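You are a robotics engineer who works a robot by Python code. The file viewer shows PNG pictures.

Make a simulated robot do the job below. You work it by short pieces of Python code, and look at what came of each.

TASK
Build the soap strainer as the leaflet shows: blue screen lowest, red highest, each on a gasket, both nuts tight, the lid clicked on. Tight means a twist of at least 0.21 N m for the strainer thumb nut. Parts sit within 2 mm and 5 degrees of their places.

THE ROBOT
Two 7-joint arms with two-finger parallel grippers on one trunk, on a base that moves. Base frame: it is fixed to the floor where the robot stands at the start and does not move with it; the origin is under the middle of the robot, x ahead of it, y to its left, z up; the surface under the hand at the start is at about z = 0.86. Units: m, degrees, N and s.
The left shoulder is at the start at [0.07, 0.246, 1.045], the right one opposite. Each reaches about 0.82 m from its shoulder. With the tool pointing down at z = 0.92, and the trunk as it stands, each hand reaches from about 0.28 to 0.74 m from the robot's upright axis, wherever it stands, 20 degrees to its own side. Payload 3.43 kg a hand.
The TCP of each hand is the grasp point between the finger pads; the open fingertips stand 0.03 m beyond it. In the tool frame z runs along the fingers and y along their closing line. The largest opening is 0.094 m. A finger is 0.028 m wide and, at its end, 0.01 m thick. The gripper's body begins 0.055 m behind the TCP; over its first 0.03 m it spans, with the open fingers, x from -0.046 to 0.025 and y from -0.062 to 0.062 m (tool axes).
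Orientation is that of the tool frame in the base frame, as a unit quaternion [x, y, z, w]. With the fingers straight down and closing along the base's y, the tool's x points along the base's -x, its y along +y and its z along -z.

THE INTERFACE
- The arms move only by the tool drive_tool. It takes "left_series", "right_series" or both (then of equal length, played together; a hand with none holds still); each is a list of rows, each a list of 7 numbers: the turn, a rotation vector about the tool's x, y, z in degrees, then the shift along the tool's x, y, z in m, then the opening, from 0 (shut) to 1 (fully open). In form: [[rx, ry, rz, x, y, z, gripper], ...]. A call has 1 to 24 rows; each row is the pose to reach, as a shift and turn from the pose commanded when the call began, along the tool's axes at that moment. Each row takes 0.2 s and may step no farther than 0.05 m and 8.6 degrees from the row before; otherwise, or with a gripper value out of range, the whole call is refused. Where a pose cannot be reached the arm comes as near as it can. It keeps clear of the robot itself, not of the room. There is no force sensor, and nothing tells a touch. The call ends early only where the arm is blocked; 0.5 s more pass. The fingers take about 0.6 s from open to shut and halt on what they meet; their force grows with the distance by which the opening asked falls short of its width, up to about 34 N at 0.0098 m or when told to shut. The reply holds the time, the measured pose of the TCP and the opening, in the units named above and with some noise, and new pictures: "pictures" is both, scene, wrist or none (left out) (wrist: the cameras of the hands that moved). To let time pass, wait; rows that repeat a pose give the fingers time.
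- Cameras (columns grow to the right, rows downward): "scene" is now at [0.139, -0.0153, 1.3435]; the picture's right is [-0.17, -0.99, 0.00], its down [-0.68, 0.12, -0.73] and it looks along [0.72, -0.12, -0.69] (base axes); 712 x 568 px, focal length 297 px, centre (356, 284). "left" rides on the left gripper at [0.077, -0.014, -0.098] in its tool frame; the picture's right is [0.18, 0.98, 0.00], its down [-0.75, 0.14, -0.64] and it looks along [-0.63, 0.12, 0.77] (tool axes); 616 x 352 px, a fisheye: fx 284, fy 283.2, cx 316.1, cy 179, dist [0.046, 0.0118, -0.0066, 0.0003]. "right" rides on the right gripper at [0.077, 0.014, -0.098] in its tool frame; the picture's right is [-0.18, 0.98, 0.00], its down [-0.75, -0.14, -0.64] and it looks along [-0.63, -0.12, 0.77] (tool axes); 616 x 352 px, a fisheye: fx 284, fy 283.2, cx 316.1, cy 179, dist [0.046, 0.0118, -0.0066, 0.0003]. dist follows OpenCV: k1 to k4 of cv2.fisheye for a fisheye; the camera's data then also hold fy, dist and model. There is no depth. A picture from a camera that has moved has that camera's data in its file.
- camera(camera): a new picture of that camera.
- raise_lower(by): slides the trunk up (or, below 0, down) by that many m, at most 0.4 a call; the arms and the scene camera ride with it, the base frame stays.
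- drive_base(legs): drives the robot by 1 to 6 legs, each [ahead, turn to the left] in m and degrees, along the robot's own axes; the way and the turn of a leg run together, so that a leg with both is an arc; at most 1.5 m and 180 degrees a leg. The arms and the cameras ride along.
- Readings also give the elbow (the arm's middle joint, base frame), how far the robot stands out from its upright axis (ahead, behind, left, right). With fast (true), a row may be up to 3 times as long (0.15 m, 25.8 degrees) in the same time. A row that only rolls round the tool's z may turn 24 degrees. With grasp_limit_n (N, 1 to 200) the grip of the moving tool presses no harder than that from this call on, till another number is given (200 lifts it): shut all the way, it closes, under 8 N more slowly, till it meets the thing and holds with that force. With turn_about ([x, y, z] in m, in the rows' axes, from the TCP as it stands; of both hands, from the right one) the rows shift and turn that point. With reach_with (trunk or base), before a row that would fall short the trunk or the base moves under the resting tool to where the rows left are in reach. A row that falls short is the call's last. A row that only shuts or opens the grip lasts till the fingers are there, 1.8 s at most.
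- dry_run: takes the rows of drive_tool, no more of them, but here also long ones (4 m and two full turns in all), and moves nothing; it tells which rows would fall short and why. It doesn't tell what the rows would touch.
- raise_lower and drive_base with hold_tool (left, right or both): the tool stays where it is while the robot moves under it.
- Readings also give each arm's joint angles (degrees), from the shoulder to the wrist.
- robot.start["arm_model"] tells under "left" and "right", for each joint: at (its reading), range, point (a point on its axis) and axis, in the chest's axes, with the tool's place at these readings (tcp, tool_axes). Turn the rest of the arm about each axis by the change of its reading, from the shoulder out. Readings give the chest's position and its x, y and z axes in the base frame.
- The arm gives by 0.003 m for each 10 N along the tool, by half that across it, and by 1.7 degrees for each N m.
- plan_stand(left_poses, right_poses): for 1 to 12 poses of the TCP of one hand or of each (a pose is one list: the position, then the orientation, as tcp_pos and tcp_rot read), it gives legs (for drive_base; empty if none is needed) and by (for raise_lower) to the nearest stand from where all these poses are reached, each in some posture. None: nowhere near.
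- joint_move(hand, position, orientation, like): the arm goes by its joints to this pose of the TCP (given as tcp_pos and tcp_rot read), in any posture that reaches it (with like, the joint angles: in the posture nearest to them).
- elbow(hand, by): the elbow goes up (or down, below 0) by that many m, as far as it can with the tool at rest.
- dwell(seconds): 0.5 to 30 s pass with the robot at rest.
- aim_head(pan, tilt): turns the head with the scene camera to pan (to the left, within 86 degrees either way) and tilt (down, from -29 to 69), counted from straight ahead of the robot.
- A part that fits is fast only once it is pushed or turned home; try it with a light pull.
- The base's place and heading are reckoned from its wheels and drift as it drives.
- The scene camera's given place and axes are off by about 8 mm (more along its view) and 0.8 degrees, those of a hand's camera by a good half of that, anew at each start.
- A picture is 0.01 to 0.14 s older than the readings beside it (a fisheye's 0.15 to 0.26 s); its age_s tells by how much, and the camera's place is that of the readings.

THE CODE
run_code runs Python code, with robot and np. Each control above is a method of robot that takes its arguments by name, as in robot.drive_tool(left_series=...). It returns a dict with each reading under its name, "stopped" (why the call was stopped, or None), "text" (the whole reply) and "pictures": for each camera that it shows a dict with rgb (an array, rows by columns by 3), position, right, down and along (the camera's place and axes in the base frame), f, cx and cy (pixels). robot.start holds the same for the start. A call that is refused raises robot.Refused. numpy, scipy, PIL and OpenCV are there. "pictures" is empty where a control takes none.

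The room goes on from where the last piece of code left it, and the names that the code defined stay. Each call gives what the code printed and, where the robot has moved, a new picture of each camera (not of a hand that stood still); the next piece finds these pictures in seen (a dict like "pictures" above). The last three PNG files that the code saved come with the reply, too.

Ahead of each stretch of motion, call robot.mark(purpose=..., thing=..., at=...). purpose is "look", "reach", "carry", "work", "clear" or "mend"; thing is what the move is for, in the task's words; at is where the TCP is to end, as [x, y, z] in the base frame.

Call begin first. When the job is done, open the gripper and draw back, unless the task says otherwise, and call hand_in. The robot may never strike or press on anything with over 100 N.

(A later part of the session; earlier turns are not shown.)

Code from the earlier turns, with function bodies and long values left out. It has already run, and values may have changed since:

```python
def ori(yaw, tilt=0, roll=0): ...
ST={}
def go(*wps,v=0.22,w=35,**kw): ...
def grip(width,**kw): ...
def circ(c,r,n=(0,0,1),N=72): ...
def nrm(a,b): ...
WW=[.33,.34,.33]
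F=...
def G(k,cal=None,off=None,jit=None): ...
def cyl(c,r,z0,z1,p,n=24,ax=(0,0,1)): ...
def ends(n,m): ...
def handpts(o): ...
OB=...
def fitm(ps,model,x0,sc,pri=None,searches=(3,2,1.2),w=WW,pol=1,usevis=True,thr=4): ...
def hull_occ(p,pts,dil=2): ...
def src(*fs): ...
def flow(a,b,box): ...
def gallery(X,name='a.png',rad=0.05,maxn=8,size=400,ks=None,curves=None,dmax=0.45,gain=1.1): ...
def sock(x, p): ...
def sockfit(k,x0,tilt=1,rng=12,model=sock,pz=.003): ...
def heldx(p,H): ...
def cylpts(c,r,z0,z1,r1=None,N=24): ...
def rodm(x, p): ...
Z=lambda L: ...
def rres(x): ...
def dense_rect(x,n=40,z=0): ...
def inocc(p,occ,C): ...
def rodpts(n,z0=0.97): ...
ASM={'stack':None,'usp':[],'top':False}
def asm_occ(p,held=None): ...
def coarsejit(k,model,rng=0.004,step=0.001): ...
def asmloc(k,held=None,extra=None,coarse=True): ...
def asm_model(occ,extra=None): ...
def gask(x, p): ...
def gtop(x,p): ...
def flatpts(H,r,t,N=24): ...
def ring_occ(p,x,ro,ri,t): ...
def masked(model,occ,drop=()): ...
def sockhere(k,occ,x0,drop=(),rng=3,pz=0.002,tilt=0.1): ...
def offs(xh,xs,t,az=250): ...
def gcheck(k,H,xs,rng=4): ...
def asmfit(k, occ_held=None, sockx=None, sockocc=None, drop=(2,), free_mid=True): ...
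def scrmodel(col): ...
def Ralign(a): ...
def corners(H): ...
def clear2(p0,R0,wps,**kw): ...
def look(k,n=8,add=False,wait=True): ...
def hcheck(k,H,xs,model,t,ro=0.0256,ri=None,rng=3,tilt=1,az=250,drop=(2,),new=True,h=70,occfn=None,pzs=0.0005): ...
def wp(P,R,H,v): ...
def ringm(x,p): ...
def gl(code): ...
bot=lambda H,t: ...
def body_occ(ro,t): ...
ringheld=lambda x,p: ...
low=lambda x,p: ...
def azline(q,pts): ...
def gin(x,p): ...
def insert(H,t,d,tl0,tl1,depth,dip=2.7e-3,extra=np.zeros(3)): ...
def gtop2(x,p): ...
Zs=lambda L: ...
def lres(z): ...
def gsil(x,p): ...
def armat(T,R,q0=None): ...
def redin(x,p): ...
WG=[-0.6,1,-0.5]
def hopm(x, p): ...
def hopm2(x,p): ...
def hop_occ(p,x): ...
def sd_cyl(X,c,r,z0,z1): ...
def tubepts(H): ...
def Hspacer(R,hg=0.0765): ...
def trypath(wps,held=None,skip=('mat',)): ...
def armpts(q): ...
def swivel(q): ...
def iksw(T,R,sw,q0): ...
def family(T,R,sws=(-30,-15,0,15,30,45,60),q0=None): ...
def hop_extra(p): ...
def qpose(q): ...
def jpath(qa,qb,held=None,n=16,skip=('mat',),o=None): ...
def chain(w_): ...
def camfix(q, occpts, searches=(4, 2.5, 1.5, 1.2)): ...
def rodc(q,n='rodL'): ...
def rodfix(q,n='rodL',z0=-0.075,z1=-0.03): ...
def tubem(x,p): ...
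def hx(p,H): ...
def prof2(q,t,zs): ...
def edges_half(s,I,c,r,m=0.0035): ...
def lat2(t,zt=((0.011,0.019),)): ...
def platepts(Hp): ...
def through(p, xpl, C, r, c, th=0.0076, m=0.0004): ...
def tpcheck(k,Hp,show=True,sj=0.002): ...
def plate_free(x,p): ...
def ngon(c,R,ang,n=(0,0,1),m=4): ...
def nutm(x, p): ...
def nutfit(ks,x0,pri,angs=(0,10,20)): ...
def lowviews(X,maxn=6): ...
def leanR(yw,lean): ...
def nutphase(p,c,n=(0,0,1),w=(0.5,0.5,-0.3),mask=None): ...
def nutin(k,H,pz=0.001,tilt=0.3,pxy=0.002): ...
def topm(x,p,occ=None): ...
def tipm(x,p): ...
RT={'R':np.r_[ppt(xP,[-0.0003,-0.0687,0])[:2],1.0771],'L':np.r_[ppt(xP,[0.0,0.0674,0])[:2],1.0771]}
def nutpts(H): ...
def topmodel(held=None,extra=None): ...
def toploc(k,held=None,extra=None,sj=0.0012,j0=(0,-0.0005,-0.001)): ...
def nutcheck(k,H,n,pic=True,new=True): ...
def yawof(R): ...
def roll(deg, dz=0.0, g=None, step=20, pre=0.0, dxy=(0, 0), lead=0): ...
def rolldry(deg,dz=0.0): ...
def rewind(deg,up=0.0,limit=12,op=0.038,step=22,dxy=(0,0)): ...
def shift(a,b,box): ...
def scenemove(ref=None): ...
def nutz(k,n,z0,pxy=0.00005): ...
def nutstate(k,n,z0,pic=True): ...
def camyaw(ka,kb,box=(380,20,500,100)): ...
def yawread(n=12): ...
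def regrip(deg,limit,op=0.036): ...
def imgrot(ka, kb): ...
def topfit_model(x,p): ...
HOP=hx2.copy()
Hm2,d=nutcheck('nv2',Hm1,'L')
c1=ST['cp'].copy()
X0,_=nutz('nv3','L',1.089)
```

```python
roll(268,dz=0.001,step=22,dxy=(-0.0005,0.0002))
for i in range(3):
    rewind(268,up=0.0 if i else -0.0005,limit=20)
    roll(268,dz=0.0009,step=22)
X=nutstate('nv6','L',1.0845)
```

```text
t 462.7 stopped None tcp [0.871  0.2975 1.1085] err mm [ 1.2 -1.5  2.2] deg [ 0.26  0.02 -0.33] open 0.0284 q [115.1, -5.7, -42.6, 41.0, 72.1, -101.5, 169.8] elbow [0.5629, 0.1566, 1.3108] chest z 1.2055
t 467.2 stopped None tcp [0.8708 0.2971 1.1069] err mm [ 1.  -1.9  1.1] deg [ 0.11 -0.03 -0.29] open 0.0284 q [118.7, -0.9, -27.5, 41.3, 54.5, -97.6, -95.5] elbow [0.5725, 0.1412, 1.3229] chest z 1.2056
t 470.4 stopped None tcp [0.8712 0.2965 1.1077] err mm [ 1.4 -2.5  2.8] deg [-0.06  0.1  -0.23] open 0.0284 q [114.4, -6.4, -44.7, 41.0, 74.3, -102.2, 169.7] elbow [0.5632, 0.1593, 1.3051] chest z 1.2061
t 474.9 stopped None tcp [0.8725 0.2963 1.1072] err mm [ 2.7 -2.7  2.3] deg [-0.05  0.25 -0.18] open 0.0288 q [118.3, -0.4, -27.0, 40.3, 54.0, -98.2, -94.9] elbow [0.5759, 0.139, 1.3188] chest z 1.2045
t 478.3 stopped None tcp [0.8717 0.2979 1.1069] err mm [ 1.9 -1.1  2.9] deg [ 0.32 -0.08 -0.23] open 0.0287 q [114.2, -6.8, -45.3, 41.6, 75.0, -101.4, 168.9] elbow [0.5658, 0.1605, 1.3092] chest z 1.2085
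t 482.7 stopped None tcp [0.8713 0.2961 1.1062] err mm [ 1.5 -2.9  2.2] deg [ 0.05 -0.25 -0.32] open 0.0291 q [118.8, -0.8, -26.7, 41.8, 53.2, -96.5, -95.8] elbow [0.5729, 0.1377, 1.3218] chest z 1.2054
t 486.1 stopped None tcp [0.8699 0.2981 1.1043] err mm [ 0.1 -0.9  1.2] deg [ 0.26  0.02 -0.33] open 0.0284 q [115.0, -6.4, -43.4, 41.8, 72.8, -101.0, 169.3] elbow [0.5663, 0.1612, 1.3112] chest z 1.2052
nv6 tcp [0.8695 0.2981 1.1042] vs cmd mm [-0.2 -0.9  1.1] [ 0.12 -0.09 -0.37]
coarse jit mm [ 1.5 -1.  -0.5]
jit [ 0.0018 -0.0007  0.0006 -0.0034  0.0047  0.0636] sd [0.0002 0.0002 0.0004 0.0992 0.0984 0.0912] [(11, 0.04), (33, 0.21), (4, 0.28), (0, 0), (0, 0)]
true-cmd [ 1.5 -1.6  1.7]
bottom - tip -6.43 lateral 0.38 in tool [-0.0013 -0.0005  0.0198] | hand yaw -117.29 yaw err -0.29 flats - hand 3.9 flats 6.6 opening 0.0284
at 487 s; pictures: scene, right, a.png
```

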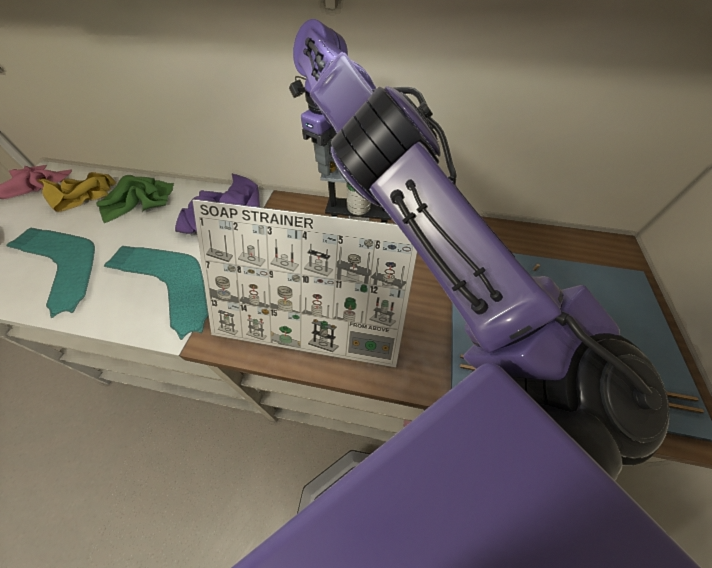

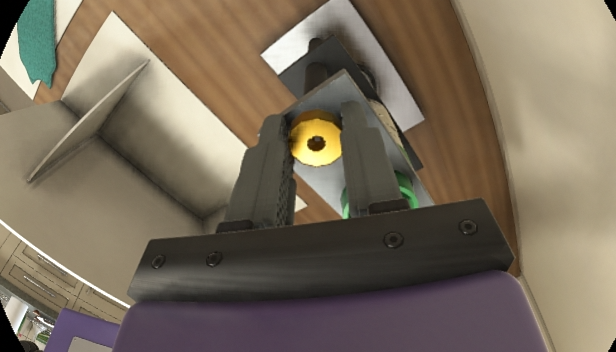

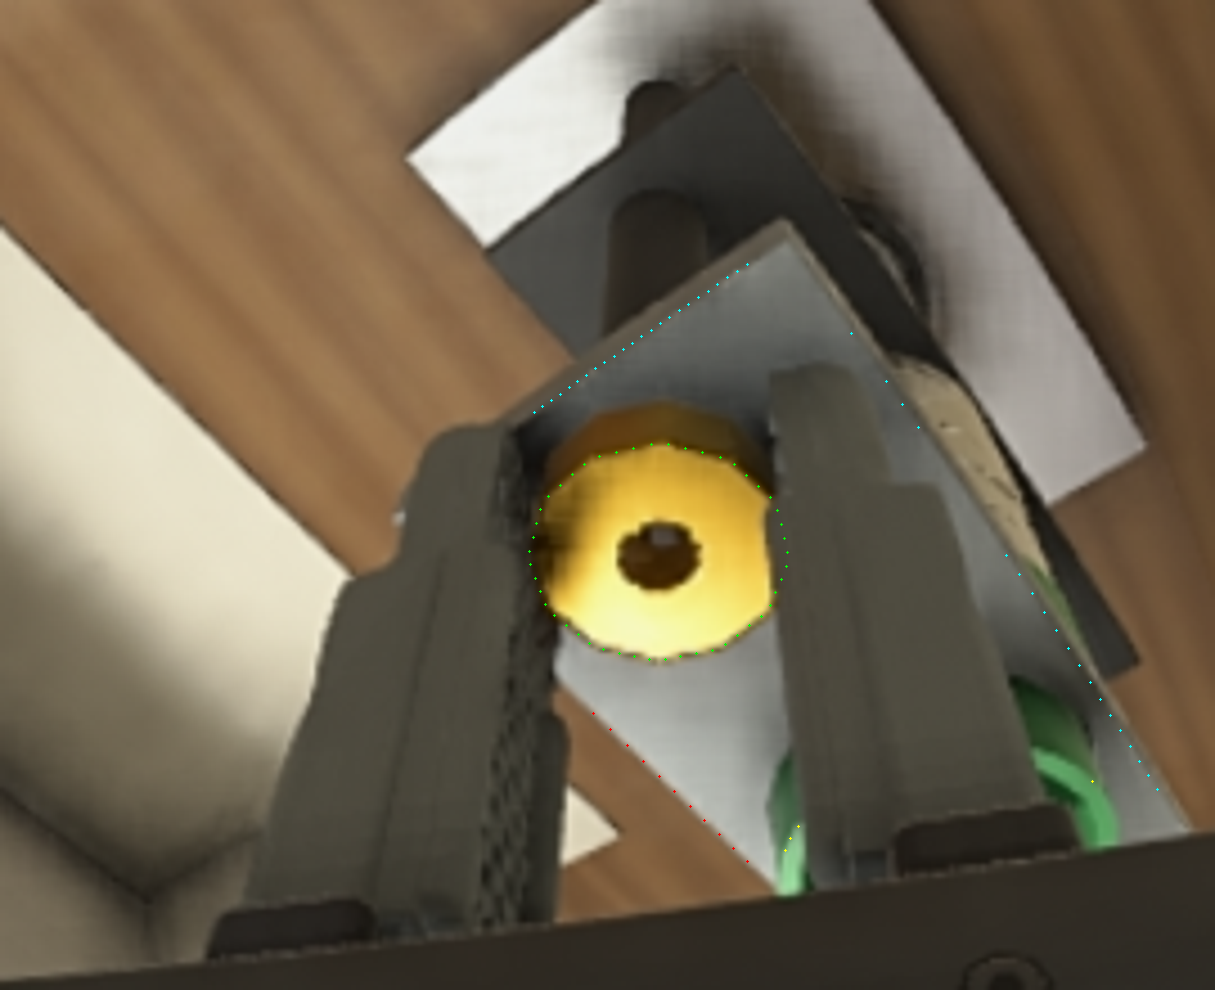

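```python
rewind(273.5,up=0.0,limit=200,dxy=(-0.0003,0))
roll(205,dz=0.0007,step=18)
X=nutstate('nv7','L',1.0835)
```

```text
t 490.8 stopped None tcp [0.8705 0.2964 1.1052] err mm [ 1.  -2.6  2.1] deg [ 0.22 -0.05 -0.27] open 0.0281 q [118.4, -1.1, -28.1, 41.8, 55.1, -96.8, -101.9] elbow [0.5757, 0.1418, 1.3239] chest z 1.2065
t 494.2 stopped None tcp [0.8703 0.2963 1.1047] err mm [ 0.8 -2.7  2.3] deg [ 0.06 -0.15 -0.17] open 0.0288 q [115.1, -6.0, -42.1, 42.0, 71.0, -100.1, 100.4] elbow [0.5675, 0.1594, 1.3109] chest z 1.2082
nv7 tcp [0.8702 0.2968 1.1043] vs cmd mm [ 0.7 -2.2  1.9] [ 0.07 -0.18 -0.31]
coarse jit mm [ 1. -1. -1.]
jit [ 0.0012 -0.0013 -0.0017 -0.003   0.0077  0.0787] sd [0.0002 0.0002 0.0004 0.0994 0.0995 0.0802] [(12, 0.12), (45, 0.18), (1, 1.02), (0, 0), (0, 0)]
true-cmd [ 1.9 -3.5  0.1]
bottom - tip -7.33 lateral 0.08 in tool [ 0.0019 -0.0002  0.0184] | hand yaw -48.67 yaw err -0.17 flats - hand -7.9 flats 3.5 opening 0.0288
at 495 s; pictures: scene, right, a.png
```

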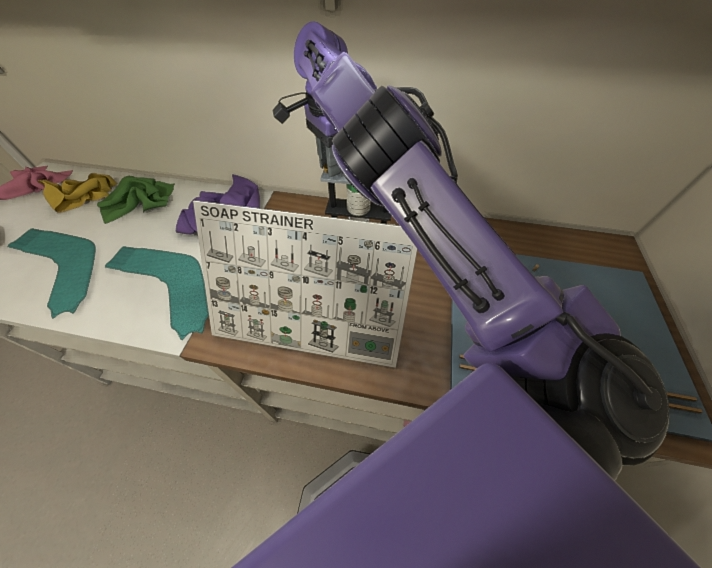

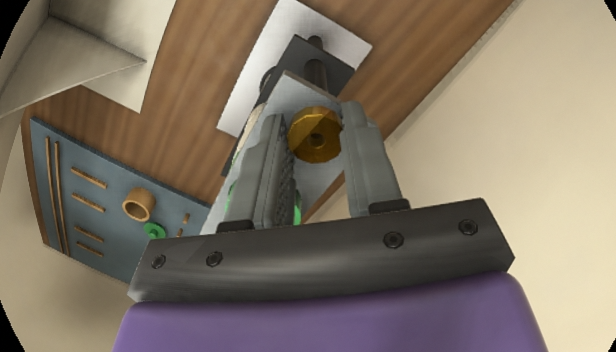

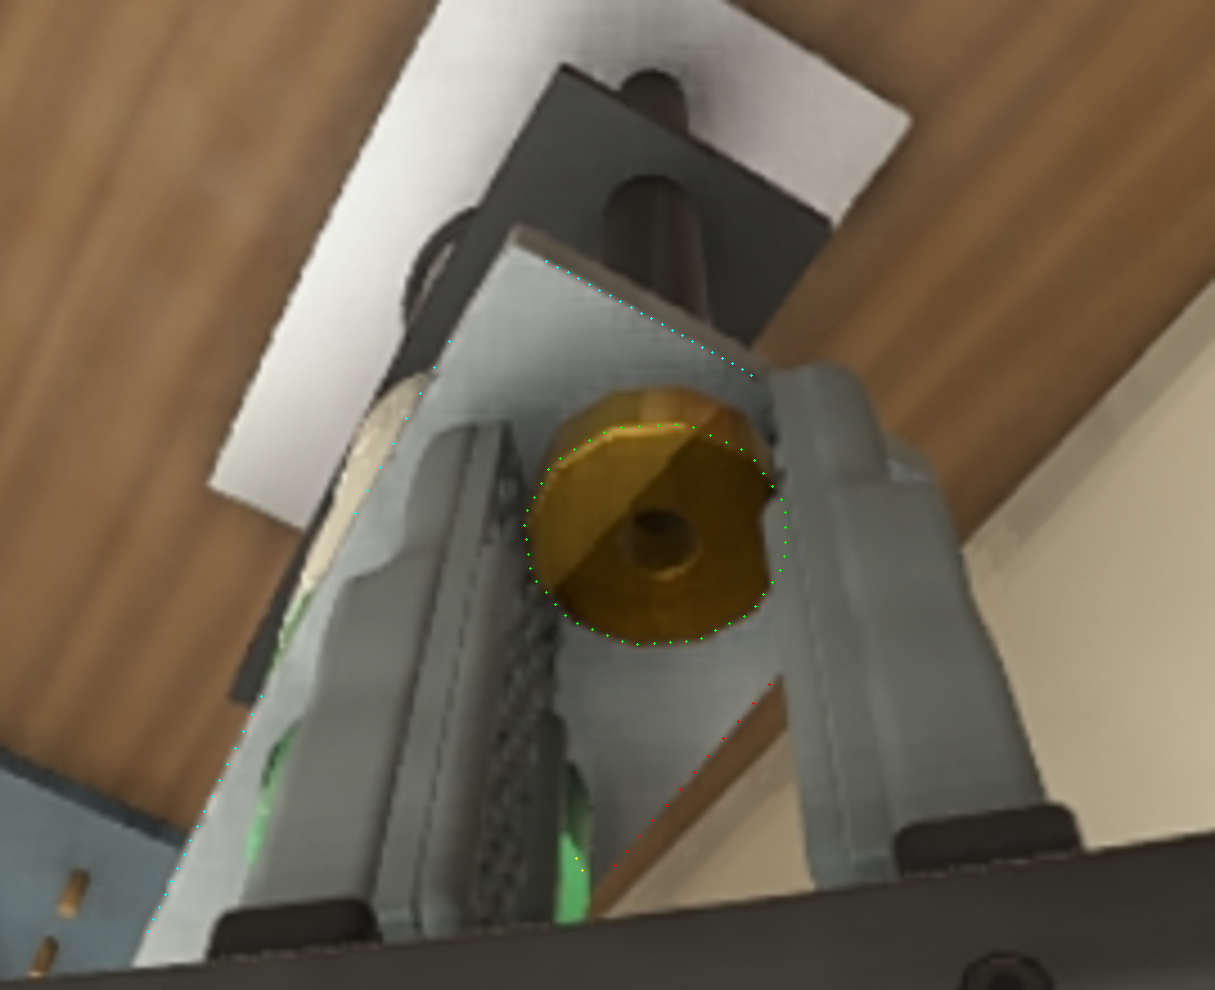

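```python
roll(16,step=4)
X=nutstate('nv8','L',1.0835)
robot.mark(purpose='clear',thing='thumb nut',at=list(ST['p']+[0,0,0.03]))
q7a=ST['r']['right_joint angles']
grip(0.038)
X=nutstate('nv9','L',1.0835,pic=False)
print(q7a,ST['r']['right_joint angles'])
imgrot('nv8','nv9')
```

```text
t 495.9 stopped None tcp [0.8705 0.2959 1.1047] err mm [ 1.  -3.1  2.3] deg [-0.12 -0.19  0.74] open 0.0287 q [115.0, -6.0, -42.1, 41.8, 71.0, -100.3, 115.8] elbow [0.5647, 0.1561, 1.309] chest z 1.2082
nv8 tcp [0.8704 0.2972 1.104 ] vs cmd mm [ 0.9 -1.9  1.6] [-0.08 -0.03  0.41]
coarse jit mm [ 0.5 -1.  -0.5]
jit [ 0.     -0.0006  0.0004 -0.0003  0.0288  0.0251] sd [0.0002 0.0002 0.0003 0.0995 0.0983 0.0956] [(7, 0.18), (25, 0.19), (8, 0.15), (0, 0), (7, 0.21)]
true-cmd [ 0.9 -2.5  2. ]
bottom - tip -6.85 lateral -0.03 in tool [ 0.0005 -0.0004  0.0198] | hand yaw -64.04 yaw err 0.46 flats - hand 8.7 flats 4.6 opening 0.0287
t 497.0 stopped None tcp [0.8709 0.296  1.1044] err mm [ 1.4 -3.   2. ] deg [ 0.    0.   -0.02] open 0.0376 q [115.0, -5.9, -42.1, 41.7, 71.0, -100.3, 116.5] elbow [0.5647, 0.1561, 1.309] chest z 1.2082
nv9 tcp [0.8706 0.2971 1.1036] vs cmd mm [ 1.2 -1.9  1.2] [-0.05 -0.11 -0.05]
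coarse jit mm [ 0. -1.  0.]
jit [-0.0002 -0.0005  0.0008 -0.0077  0.0461  0.0242] sd [0.0002 0.0001 0.0002 0.0994 0.0974 0.0952] [(11, 0.21), (27, 0.1), (10, 0.33), (0, 0), (10, 0.23)]
true-cmd [ 0.9 -2.4  2. ]
bottom - tip -6.81 lateral -0.09 in tool [ 0.0004 -0.0004  0.0197] | hand yaw -64.58 yaw err -0.08 flats - hand 9.0 flats 4.4 opening 0.0376
[115.0, -6.0, -42.1, 41.8, 71.0, -100.3, 116.0] [115.0, -6.0, -42.1, 41.8, 71.0, -100.3, 116.6]
turn deg [ 0.146  0.1   -0.55 ] shift mm [0.3  0.35 0.55] 29
at 498 s; pictures: scene, right, a.png
```

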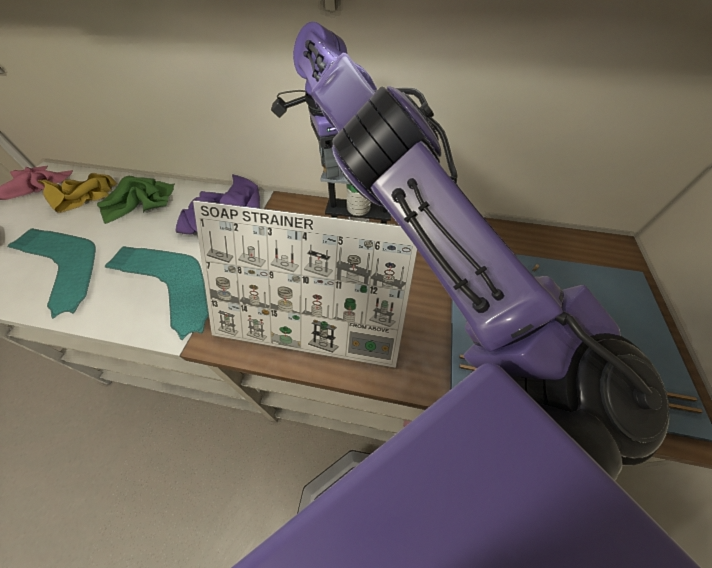

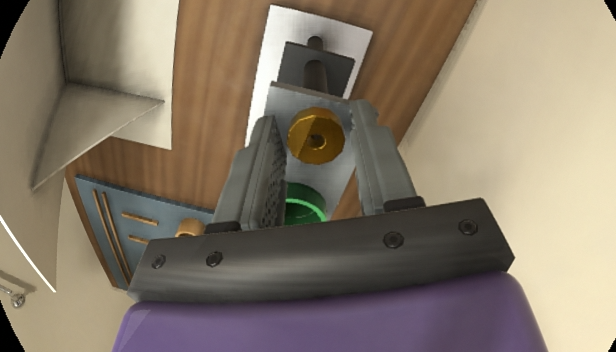

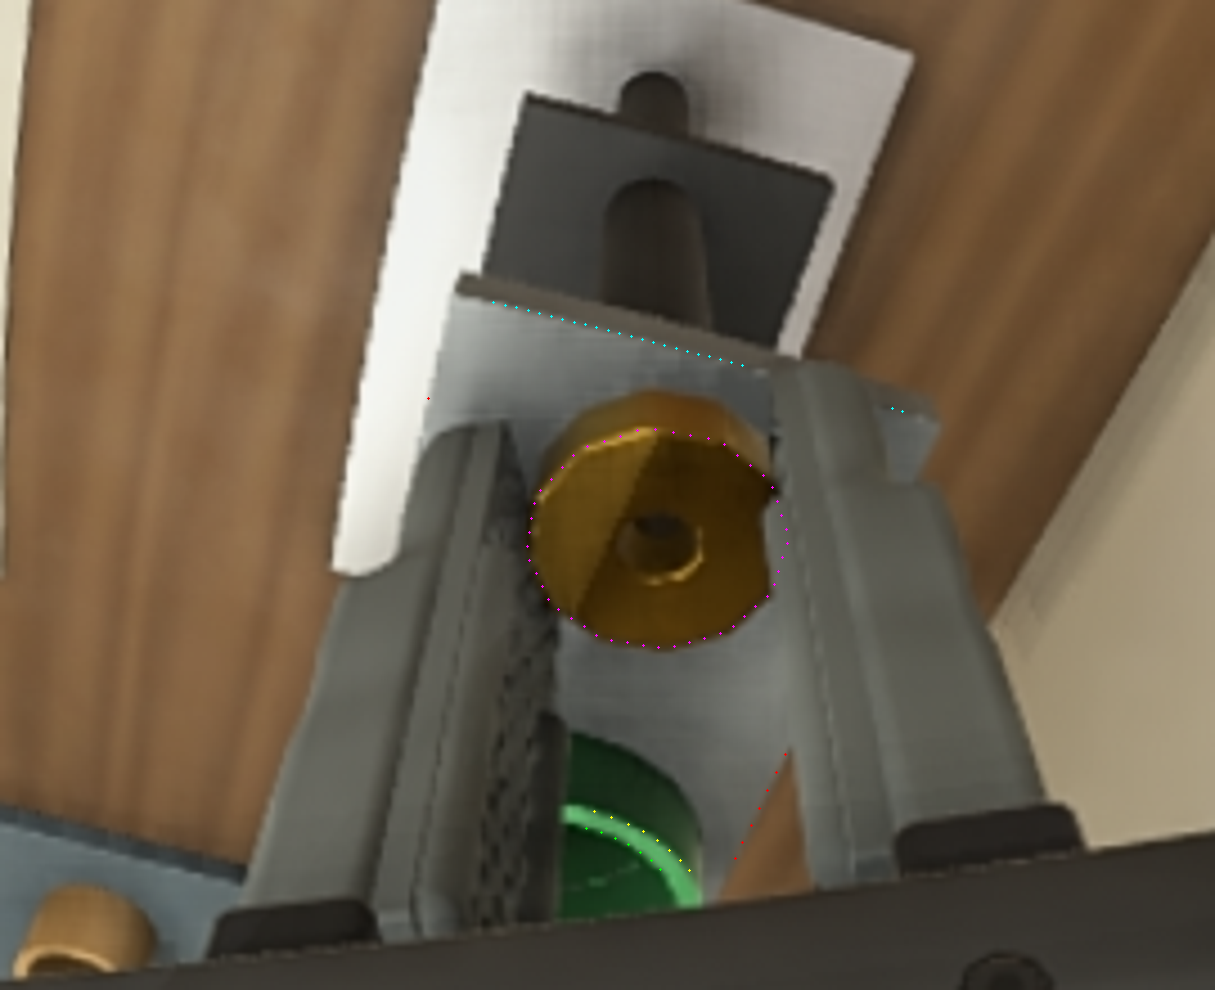

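```python
ASM['nuts']=['R','L']; OB['nutL']=lambda X:sd_cyl(X,RT['L'],0.0152,1.069,1.084); HELD=None
print(F['lid']['x']); cl=np.array(F['lid']['x'][:3])
gallery(cl,'a.png',0.04,8,dmax=0.3,gain=1.4)
gallery(cl,'b.png',0.04,4,ks=lowviews(cl,4),dmax=0.6,gain=1.4)
```

```text
[ 0.7624 -0.1589  0.8794  0.0252 -0.0387 -0.0016]
[('fun2', np.float64(0.178), 64), ('fun1', np.float64(0.184), 65), ('g4c', np.float64(0.206), 48), ('fun0', np.float64(0.226), 70), ('g4d', np.float64(0.231), 52), ('ye1', np.float64(0.238), 28), ('g4a', np.float64(0.244), 49), ('g4b', np.float64(0.244), 49)]
[('dp2', np.float64(0.343), 21), ('dp3', np.float64(0.344), 21), ('dp1', np.float64(0.35), 24), ('cup_at', np.float64(0.419), 25)]
at 498 s; pictures: a.png, b.png
```

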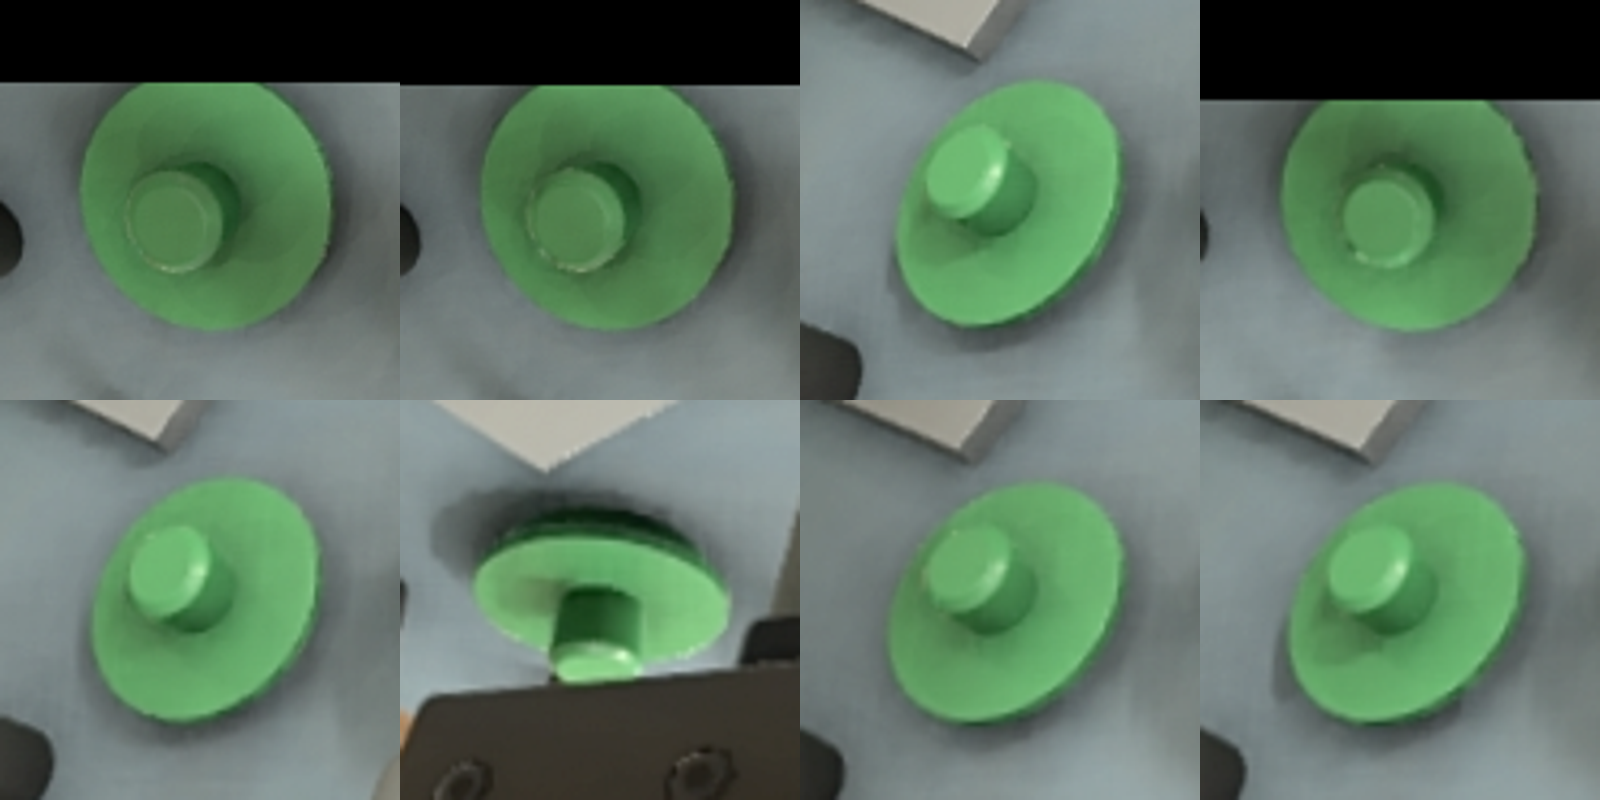

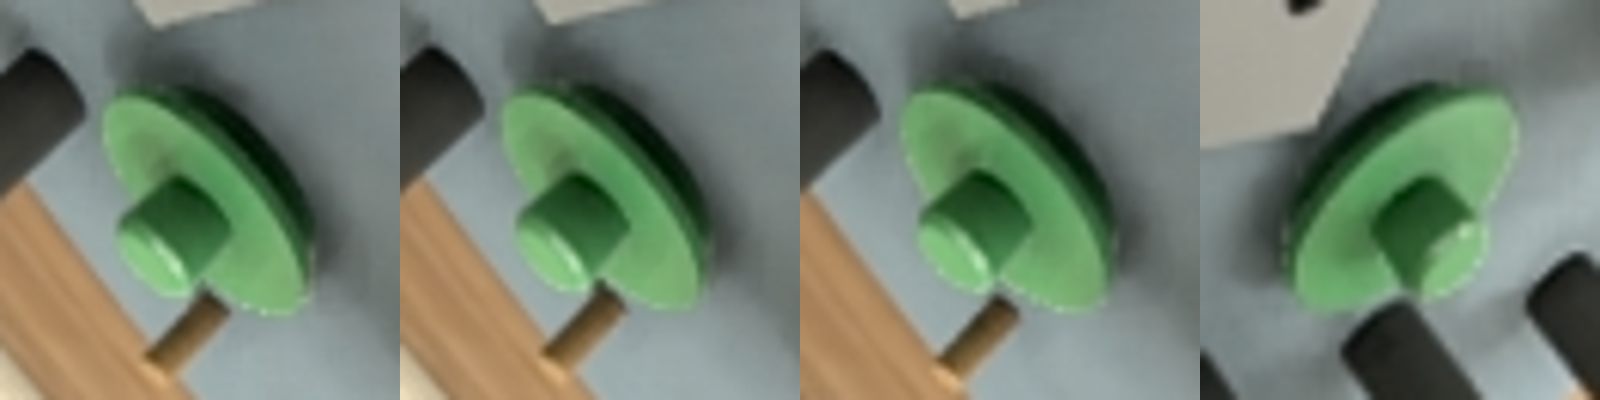

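```python
print(WG,WW)
def lidm(x,p):
    # x: centre of disc top, tilts, disc r, disc thickness, knob r, knob height, plug r, plug depth (below disc top)
    n=nrm(x[3],x[4]); c=np.array(x[:3]); out=[]
    K=circ(c+n*x[8],x[7],n,24); occ=hull_occ(p,np.r_[K,circ(c,x[7],n,24)],1.5)
    T=circ(c,x[5],n,60); f=np.sum((p['position']-T)*(T-c),1)>0
    v=p['position']-c; v-=n*(v@n); v/=np.linalg.norm(v); tw=(T-c)@v/x[5]
    out.append((T,~f&~inocc(p,occ,T),dict(w=WG,pol=-1,thr=5)))
    out.append((T,f&(tw>0.5)&~inocc(p,occ,T),dict(w=WW,pol=-1,thr=5)))
    out.append((T-n*x[6],f&(tw>0.2),dict(w=WG,pol=-1,thr=4)))
    out.append((cyl(c,x[7],0.001,x[8]-0.002,p,10,n),ends(10,2),dict(w=WW,pol=-1*0,thr=4)))
    fk_=np.sum((p['position']-K)*(K-c-n*x[8]),1)>0
    out.append((K,fk_,dict(w=WW,pol=-1,thr=5)))
    Kb=circ(c,x[7],n,24); out.append((Kb,np.sum((p['position']-Kb)*(Kb-c),1)>0,dict(w=WW,pol=1,thr=5)))
    return out
xl0=np.r_[F['lid']['x'][:3],0,0,0.0252,0.003,0.009,0.0145]
gallery(xl0[:3],'a.png',0.04,8,450,curves=lambda p:[C[m] for C,m,o in lidm(xl0,p) if m.sum()>1])
gallery(xl0[:3],'b.png',0.04,8,450)
```

```text
[-0.6, 1, -0.5] [0.33, 0.34, 0.33]
[('fun2', np.float64(0.178), 64), ('fun1', np.float64(0.184), 65), ('g4c', np.float64(0.206), 48), ('fun0', np.float64(0.226), 70), ('g4d', np.float64(0.231), 52), ('ye1', np.float64(0.238), 28), ('g4a', np.float64(0.244), 49), ('g4b', np.float64(0.244), 49)]
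Traceback (most recent call last):
  File "code96", line 9, in gallery
    h=int(rad/d*284); p=G(k); ims.append(around(p,np.array(X),h,size/(2*h),curves(p) if curves else [],gain=gain).resize((size,size)))
                                                                           ~~~~~~^^^
  File "code282", line 17, in <lambda>
    gallery(xl0[:3],'a.png',0.04,8,450,curves=lambda p:[C[m] for C,m,o in lidm(xl0,p) if m.sum()>1])
                                                                          ~~~~^^^^^^^
  File "code282", line 5, in lidm
    K=circ(c+n*x[8],x[7],n,24); occ=hull_occ(p,np.r_[K,circ(c,x[7],n,24)],1.5)
                                    ~~~~~~~~^^^^^^^^^^^^^^^^^^^^^^^^^^^^^^^^^^
  File "code75", line 6, in hull_occ
    return cv2.dilate(m,np.ones((2*dil+1,2*dil+1),np.uint8))>0
                        ~~~~~~~^^^^^^^^^^^^^^^^^^^^^^^^^^^^
TypeError: 'float' object cannot be interpreted as an integer
at 498 s; pictures: none, as the robot has not moved
```

```python
def lidm(x,p):
    n=nrm(x[3],x[4]); c=np.array(x[:3]); out=[]
    K=circ(c+n*x[8],x[7],n,24); occ=hull_occ(p,np.r_[K,circ(c,x[7],n,24)],1)
    T=circ(c,x[5],n,60); f=np.sum((p['position']-T)*(T-c),1)>0
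    v=p['position']-c; v-=n*(v@n); v/=np.linalg.norm(v); tw=(T-c)@v/x[5]
    out.append((T,~f&~inocc(p,occ,T),dict(w=WG,pol=-1,thr=5)))
    out.append((T,f&(tw>0.5)&~inocc(p,occ,T),dict(w=WW,pol=-1,thr=5)))
    out.append((T-n*x[6],f&(tw>0.2),dict(w=WG,pol=-1,thr=4)))
    fk_=np.sum((p['position']-K)*(K-c-n*x[8]),1)>0
    out.append((K,fk_,dict(w=WW,pol=-1,thr=5)))
    Kb=circ(c,x[7],n,24); out.append((Kb,np.sum((p['position']-Kb)*(Kb-c),1)>0,dict(w=WW,pol=1,thr=5)))
    return out
gallery(xl0[:3],'a.png',0.04,8,450,curves=lambda p:[C[m] for C,m,o in lidm(xl0,p) if m.sum()>1])
gallery(xl0[:3],'b.png',0.04,8,450)
```

```text
[('fun2', np.float64(0.178), 64), ('fun1', np.float64(0.184), 65), ('g4c', np.float64(0.206), 48), ('fun0', np.float64(0.226), 70), ('g4d', np.float64(0.231), 52), ('ye1', np.float64(0.238), 28), ('g4a', np.float64(0.244), 49), ('g4b', np.float64(0.244), 49)]
[('fun2', np.float64(0.178), 64), ('fun1', np.float64(0.184), 65), ('g4c', np.float64(0.206), 48), ('fun0', np.float64(0.226), 70), ('g4d', np.float64(0.231), 52), ('ye1', np.float64(0.238), 28), ('g4a', np.float64(0.244), 49), ('g4b', np.float64(0.244), 49)]
at 498 s; pictures: a.png, b.png
```

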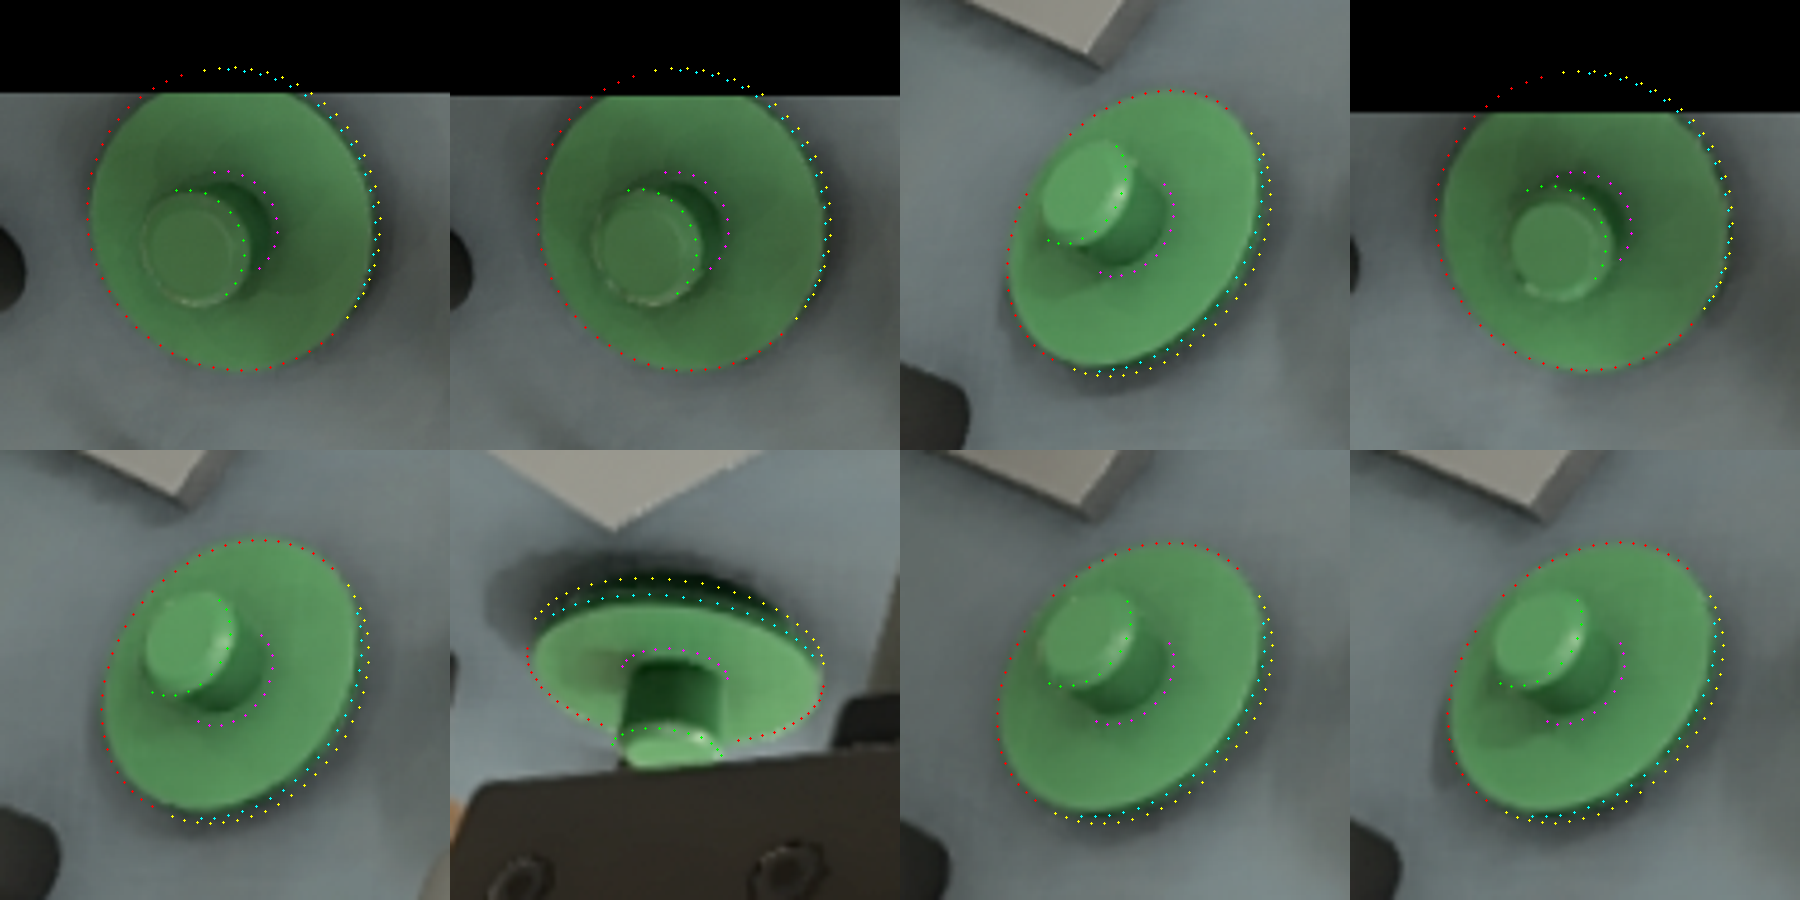

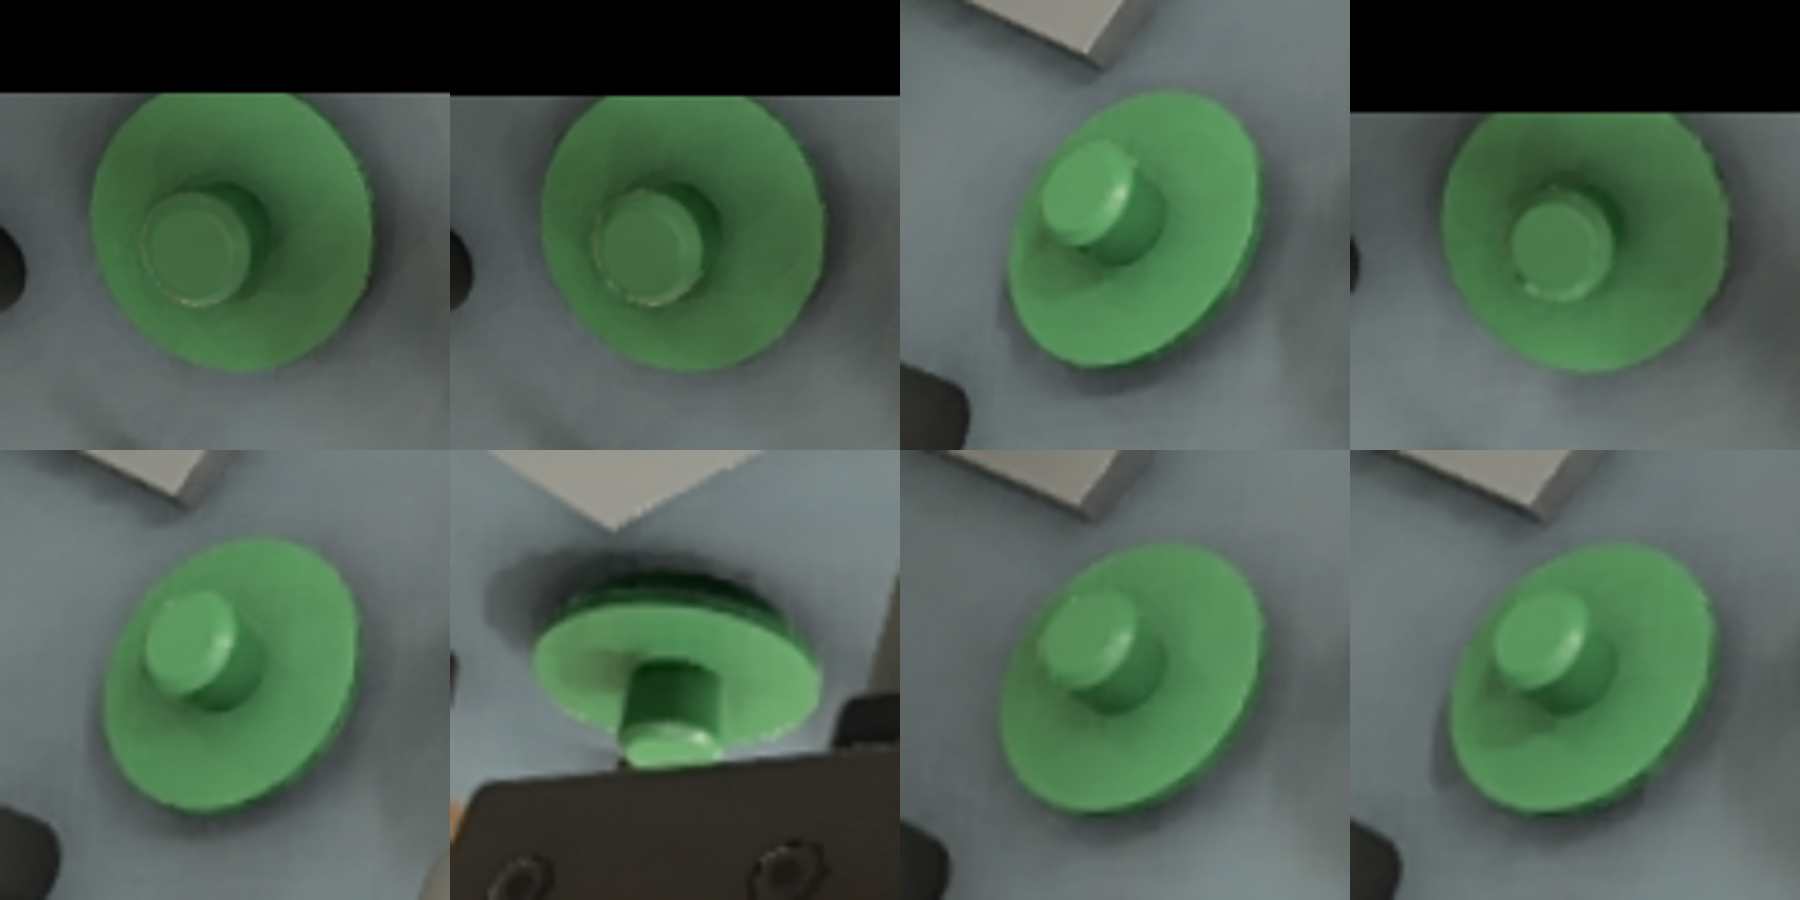

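```python
def lidm(x,p):
    n=nrm(x[3],x[4]); c=np.array(x[:3]); out=[]
    K=circ(c+n*x[8],x[7],n,24); occ=hull_occ(p,np.r_[K,circ(c,x[7],n,24)],2)
    T=circ(c,x[5],n,60); f=np.sum((p['position']-T)*(T-c),1)>0
    v=p['position']-c; v-=n*(v@n); v/=np.linalg.norm(v); tw=(T-c)@v/x[5]
    out.append((T,~f&~inocc(p,occ,T),dict(w=WG,pol=-1,thr=5)))
    out.append((T,f&(tw>0.5)&~inocc(p,occ,T),dict(w=[0,1,0],pol=-1,thr=5)))
    fk_=np.sum((p['position']-K)*(K-c-n*x[8]),1)>0
    out.append((K,fk_,dict(w=WW,pol=-1,thr=4)))
    Kb=circ(c,x[7],n,24); out.append((Kb,np.sum((p['position']-Kb)*(Kb-c),1)>0,dict(w=WW,pol=1,thr=3)))
    return out
ps=[G(k) for k in ['fun2','fun1','g4c','fun0','g4d','ye1','g4a','g4b']]
xl=fitm(ps,lidm,np.r_[0.7624,-0.1589,0.881,0,0,0.0243,0.003,0.008,0.013],[1e-3]*3+[1,1]+[1e-3]*4,pri=[.01,.01,.01,.1,.1,.003,1e-5,.003,.004])
gallery(xl[:3],'a.png',0.04,8,450,curves=lambda p:[C[m] for C,m,o in lidm(xl,p) if m.sum()>1]+[circ(xl[:3]*[1,1,0]+[0,0,0.8707],0.0207)])
print(ST['cp'],ST['r'].keys())
```

```text
fit [ 0.7622 -0.1585  0.8805 -0.041  -0.0251  0.0245  0.003   0.008   0.0111] sd [0.     0.     0.0001 0.087  0.0872 0.     0.     0.0001 0.0002] n 554 med 0.19 inl 0.83
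[('fun2', np.float64(0.177), 64), ('fun1', np.float64(0.183), 65), ('g4c', np.float64(0.205), 48), ('fun0', np.float64(0.225), 70), ('g4d', np.float64(0.23), 52), ('ye1', np.float64(0.237), 28), ('g4a', np.float64(0.243), 49), ('g4b', np.float64(0.243), 49)]
[0.8695 0.299  1.1024] dict_keys(['stopped', 'text', 't', 'left_tcp_pos', 'left_tcp_rot', 'left_opening', 'left_joint angles', 'left_elbow', 'right_tcp_pos', 'right_tcp_rot', 'right_opening', 'right_joint angles', 'right_elbow', 'trunk travel left (down, up)', 'robot x, y, heading', 'stands out', 'chest position', 'chest axes', 'head pan, tilt', 'pictures'])
at 498 s; pictures: a.png
```

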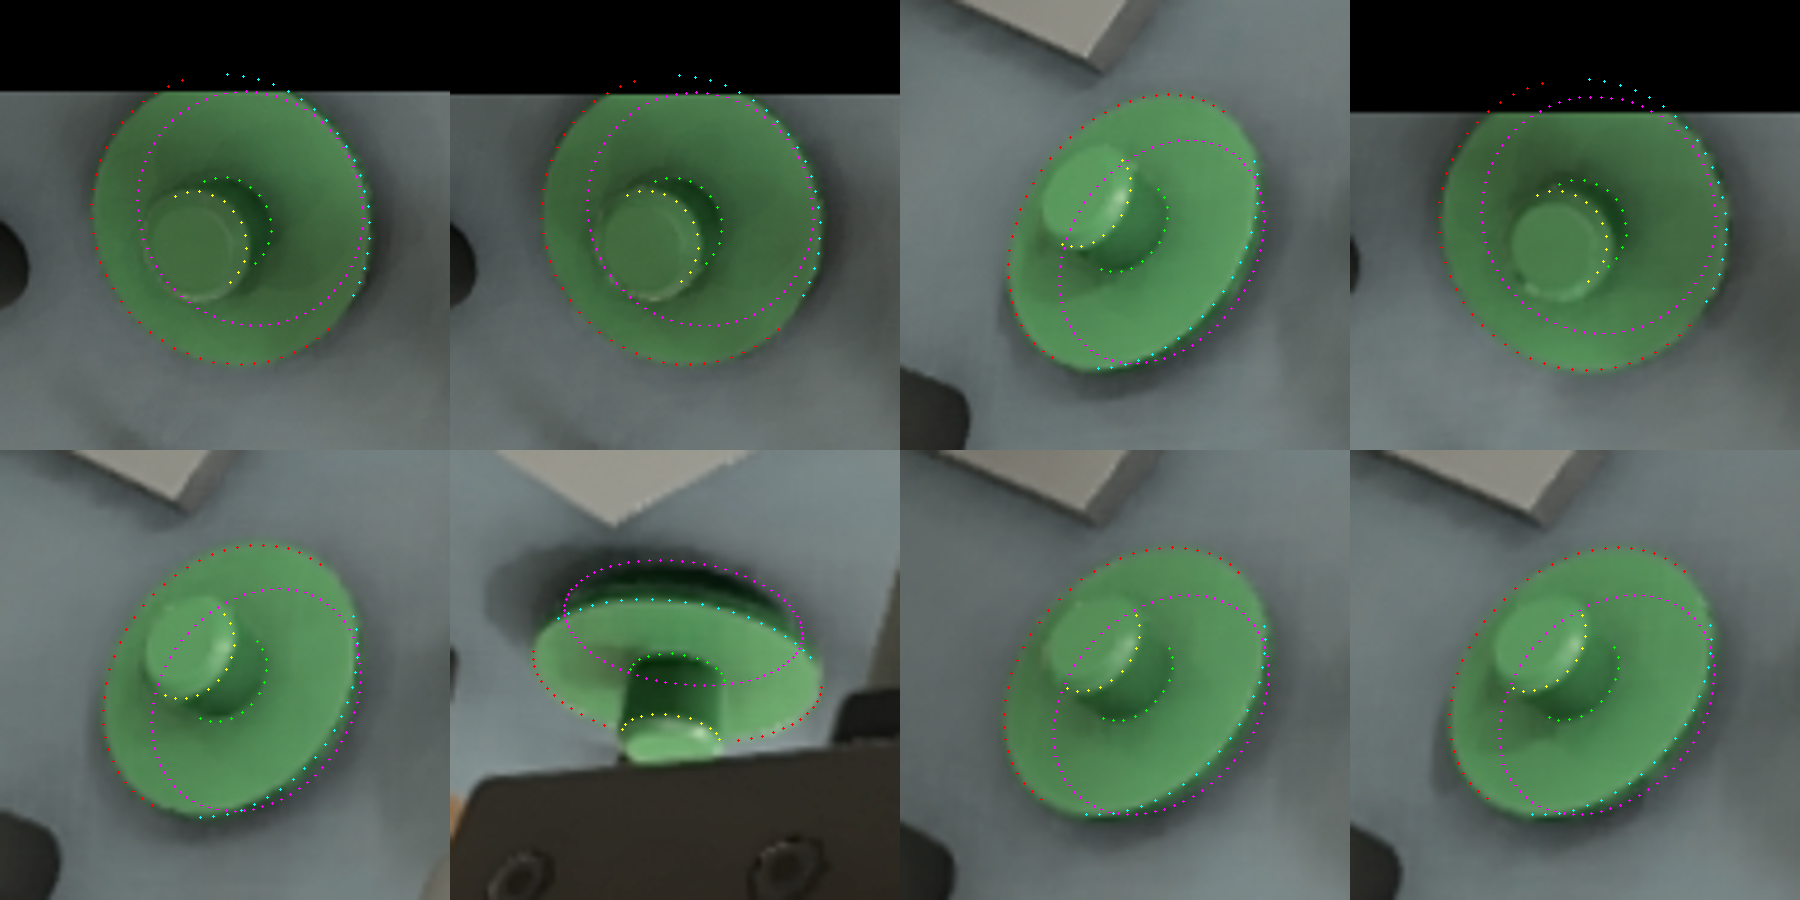

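```python
cl=np.array([0.7622,-0.1585,0.8807]); BT=np.array([-0.0015,-0.0015,0.0005]); BA_=np.array([0.001,-0.002,0.0012])
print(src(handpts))
for yaw in (-20,0,20,45):
    Rl=ori(yaw)
    Ph=cl+[0,0,0.0307+0.025]-BT
    wps=[(ST['cp']+[0,0,0.028],None,0.038,0.1),((0.81,0.22,1.133),ori(-64.5+(yaw+64.5)*0.25),0.036),((0.78,0.04,1.11),ori(-64.5+(yaw+64.5)*0.6),0.034),(Ph+[0,0.015,0.04],Rl,0.034),(Ph,Rl,0.034,0.1)]
    print(yaw); seq=trypath(wps)
    print(chain([(ST['cp']+[0,0,0.028],ST['cR']),((0.78,0.04,1.11),Rl),(Ph,Rl),(Ph-[0,0,0.025],Rl),((0.78,0.04,1.11),Rl),((0.81,0.2,1.136),Rl),(HOP[:3]+[0,0,0.05],Rl),(HOP[:3]+[0,0,0.02],Rl)]))
    X=handpts(0.016); P=HOP[:3]+[0,0,0.052]
    print(sorted([(round(f(x@Rl.T+P).min()*1000),n,pn) for n,f in OB.items() for pn,x in X.items()])[:6])
```

```text
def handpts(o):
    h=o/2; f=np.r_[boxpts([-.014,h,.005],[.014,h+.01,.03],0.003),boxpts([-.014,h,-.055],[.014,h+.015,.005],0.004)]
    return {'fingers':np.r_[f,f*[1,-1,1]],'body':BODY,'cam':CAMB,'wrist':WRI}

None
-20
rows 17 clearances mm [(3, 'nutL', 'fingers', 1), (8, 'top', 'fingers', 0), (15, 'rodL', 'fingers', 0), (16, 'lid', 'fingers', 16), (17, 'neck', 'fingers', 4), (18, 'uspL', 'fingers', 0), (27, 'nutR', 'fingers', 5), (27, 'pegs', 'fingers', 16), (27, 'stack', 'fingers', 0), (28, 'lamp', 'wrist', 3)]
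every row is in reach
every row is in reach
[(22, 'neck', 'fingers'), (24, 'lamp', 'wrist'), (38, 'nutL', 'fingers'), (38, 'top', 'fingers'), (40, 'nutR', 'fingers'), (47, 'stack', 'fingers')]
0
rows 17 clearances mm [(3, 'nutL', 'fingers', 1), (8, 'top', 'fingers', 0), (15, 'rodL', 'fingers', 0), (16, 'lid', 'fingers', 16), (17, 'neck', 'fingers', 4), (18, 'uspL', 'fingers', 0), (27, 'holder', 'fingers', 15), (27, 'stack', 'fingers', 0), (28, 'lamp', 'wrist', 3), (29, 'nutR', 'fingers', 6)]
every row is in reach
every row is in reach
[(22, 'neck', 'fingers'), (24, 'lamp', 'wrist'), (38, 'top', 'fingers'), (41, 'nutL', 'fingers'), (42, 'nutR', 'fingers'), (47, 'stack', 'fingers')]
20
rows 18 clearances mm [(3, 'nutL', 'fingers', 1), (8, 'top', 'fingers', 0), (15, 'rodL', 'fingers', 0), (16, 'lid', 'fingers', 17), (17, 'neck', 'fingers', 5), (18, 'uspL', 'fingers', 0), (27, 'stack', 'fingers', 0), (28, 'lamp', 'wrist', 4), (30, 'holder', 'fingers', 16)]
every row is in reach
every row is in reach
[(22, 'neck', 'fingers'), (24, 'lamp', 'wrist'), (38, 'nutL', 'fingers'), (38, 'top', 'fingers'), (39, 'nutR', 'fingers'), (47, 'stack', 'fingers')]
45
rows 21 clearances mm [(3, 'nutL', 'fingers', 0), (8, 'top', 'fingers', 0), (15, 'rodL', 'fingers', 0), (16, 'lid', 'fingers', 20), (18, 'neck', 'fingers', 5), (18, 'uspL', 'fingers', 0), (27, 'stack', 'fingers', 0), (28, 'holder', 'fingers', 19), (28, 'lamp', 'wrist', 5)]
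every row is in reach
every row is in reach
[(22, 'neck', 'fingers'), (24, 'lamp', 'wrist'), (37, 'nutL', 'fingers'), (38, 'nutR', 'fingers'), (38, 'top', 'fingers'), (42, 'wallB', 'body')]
at 498 s; pictures: scene
```

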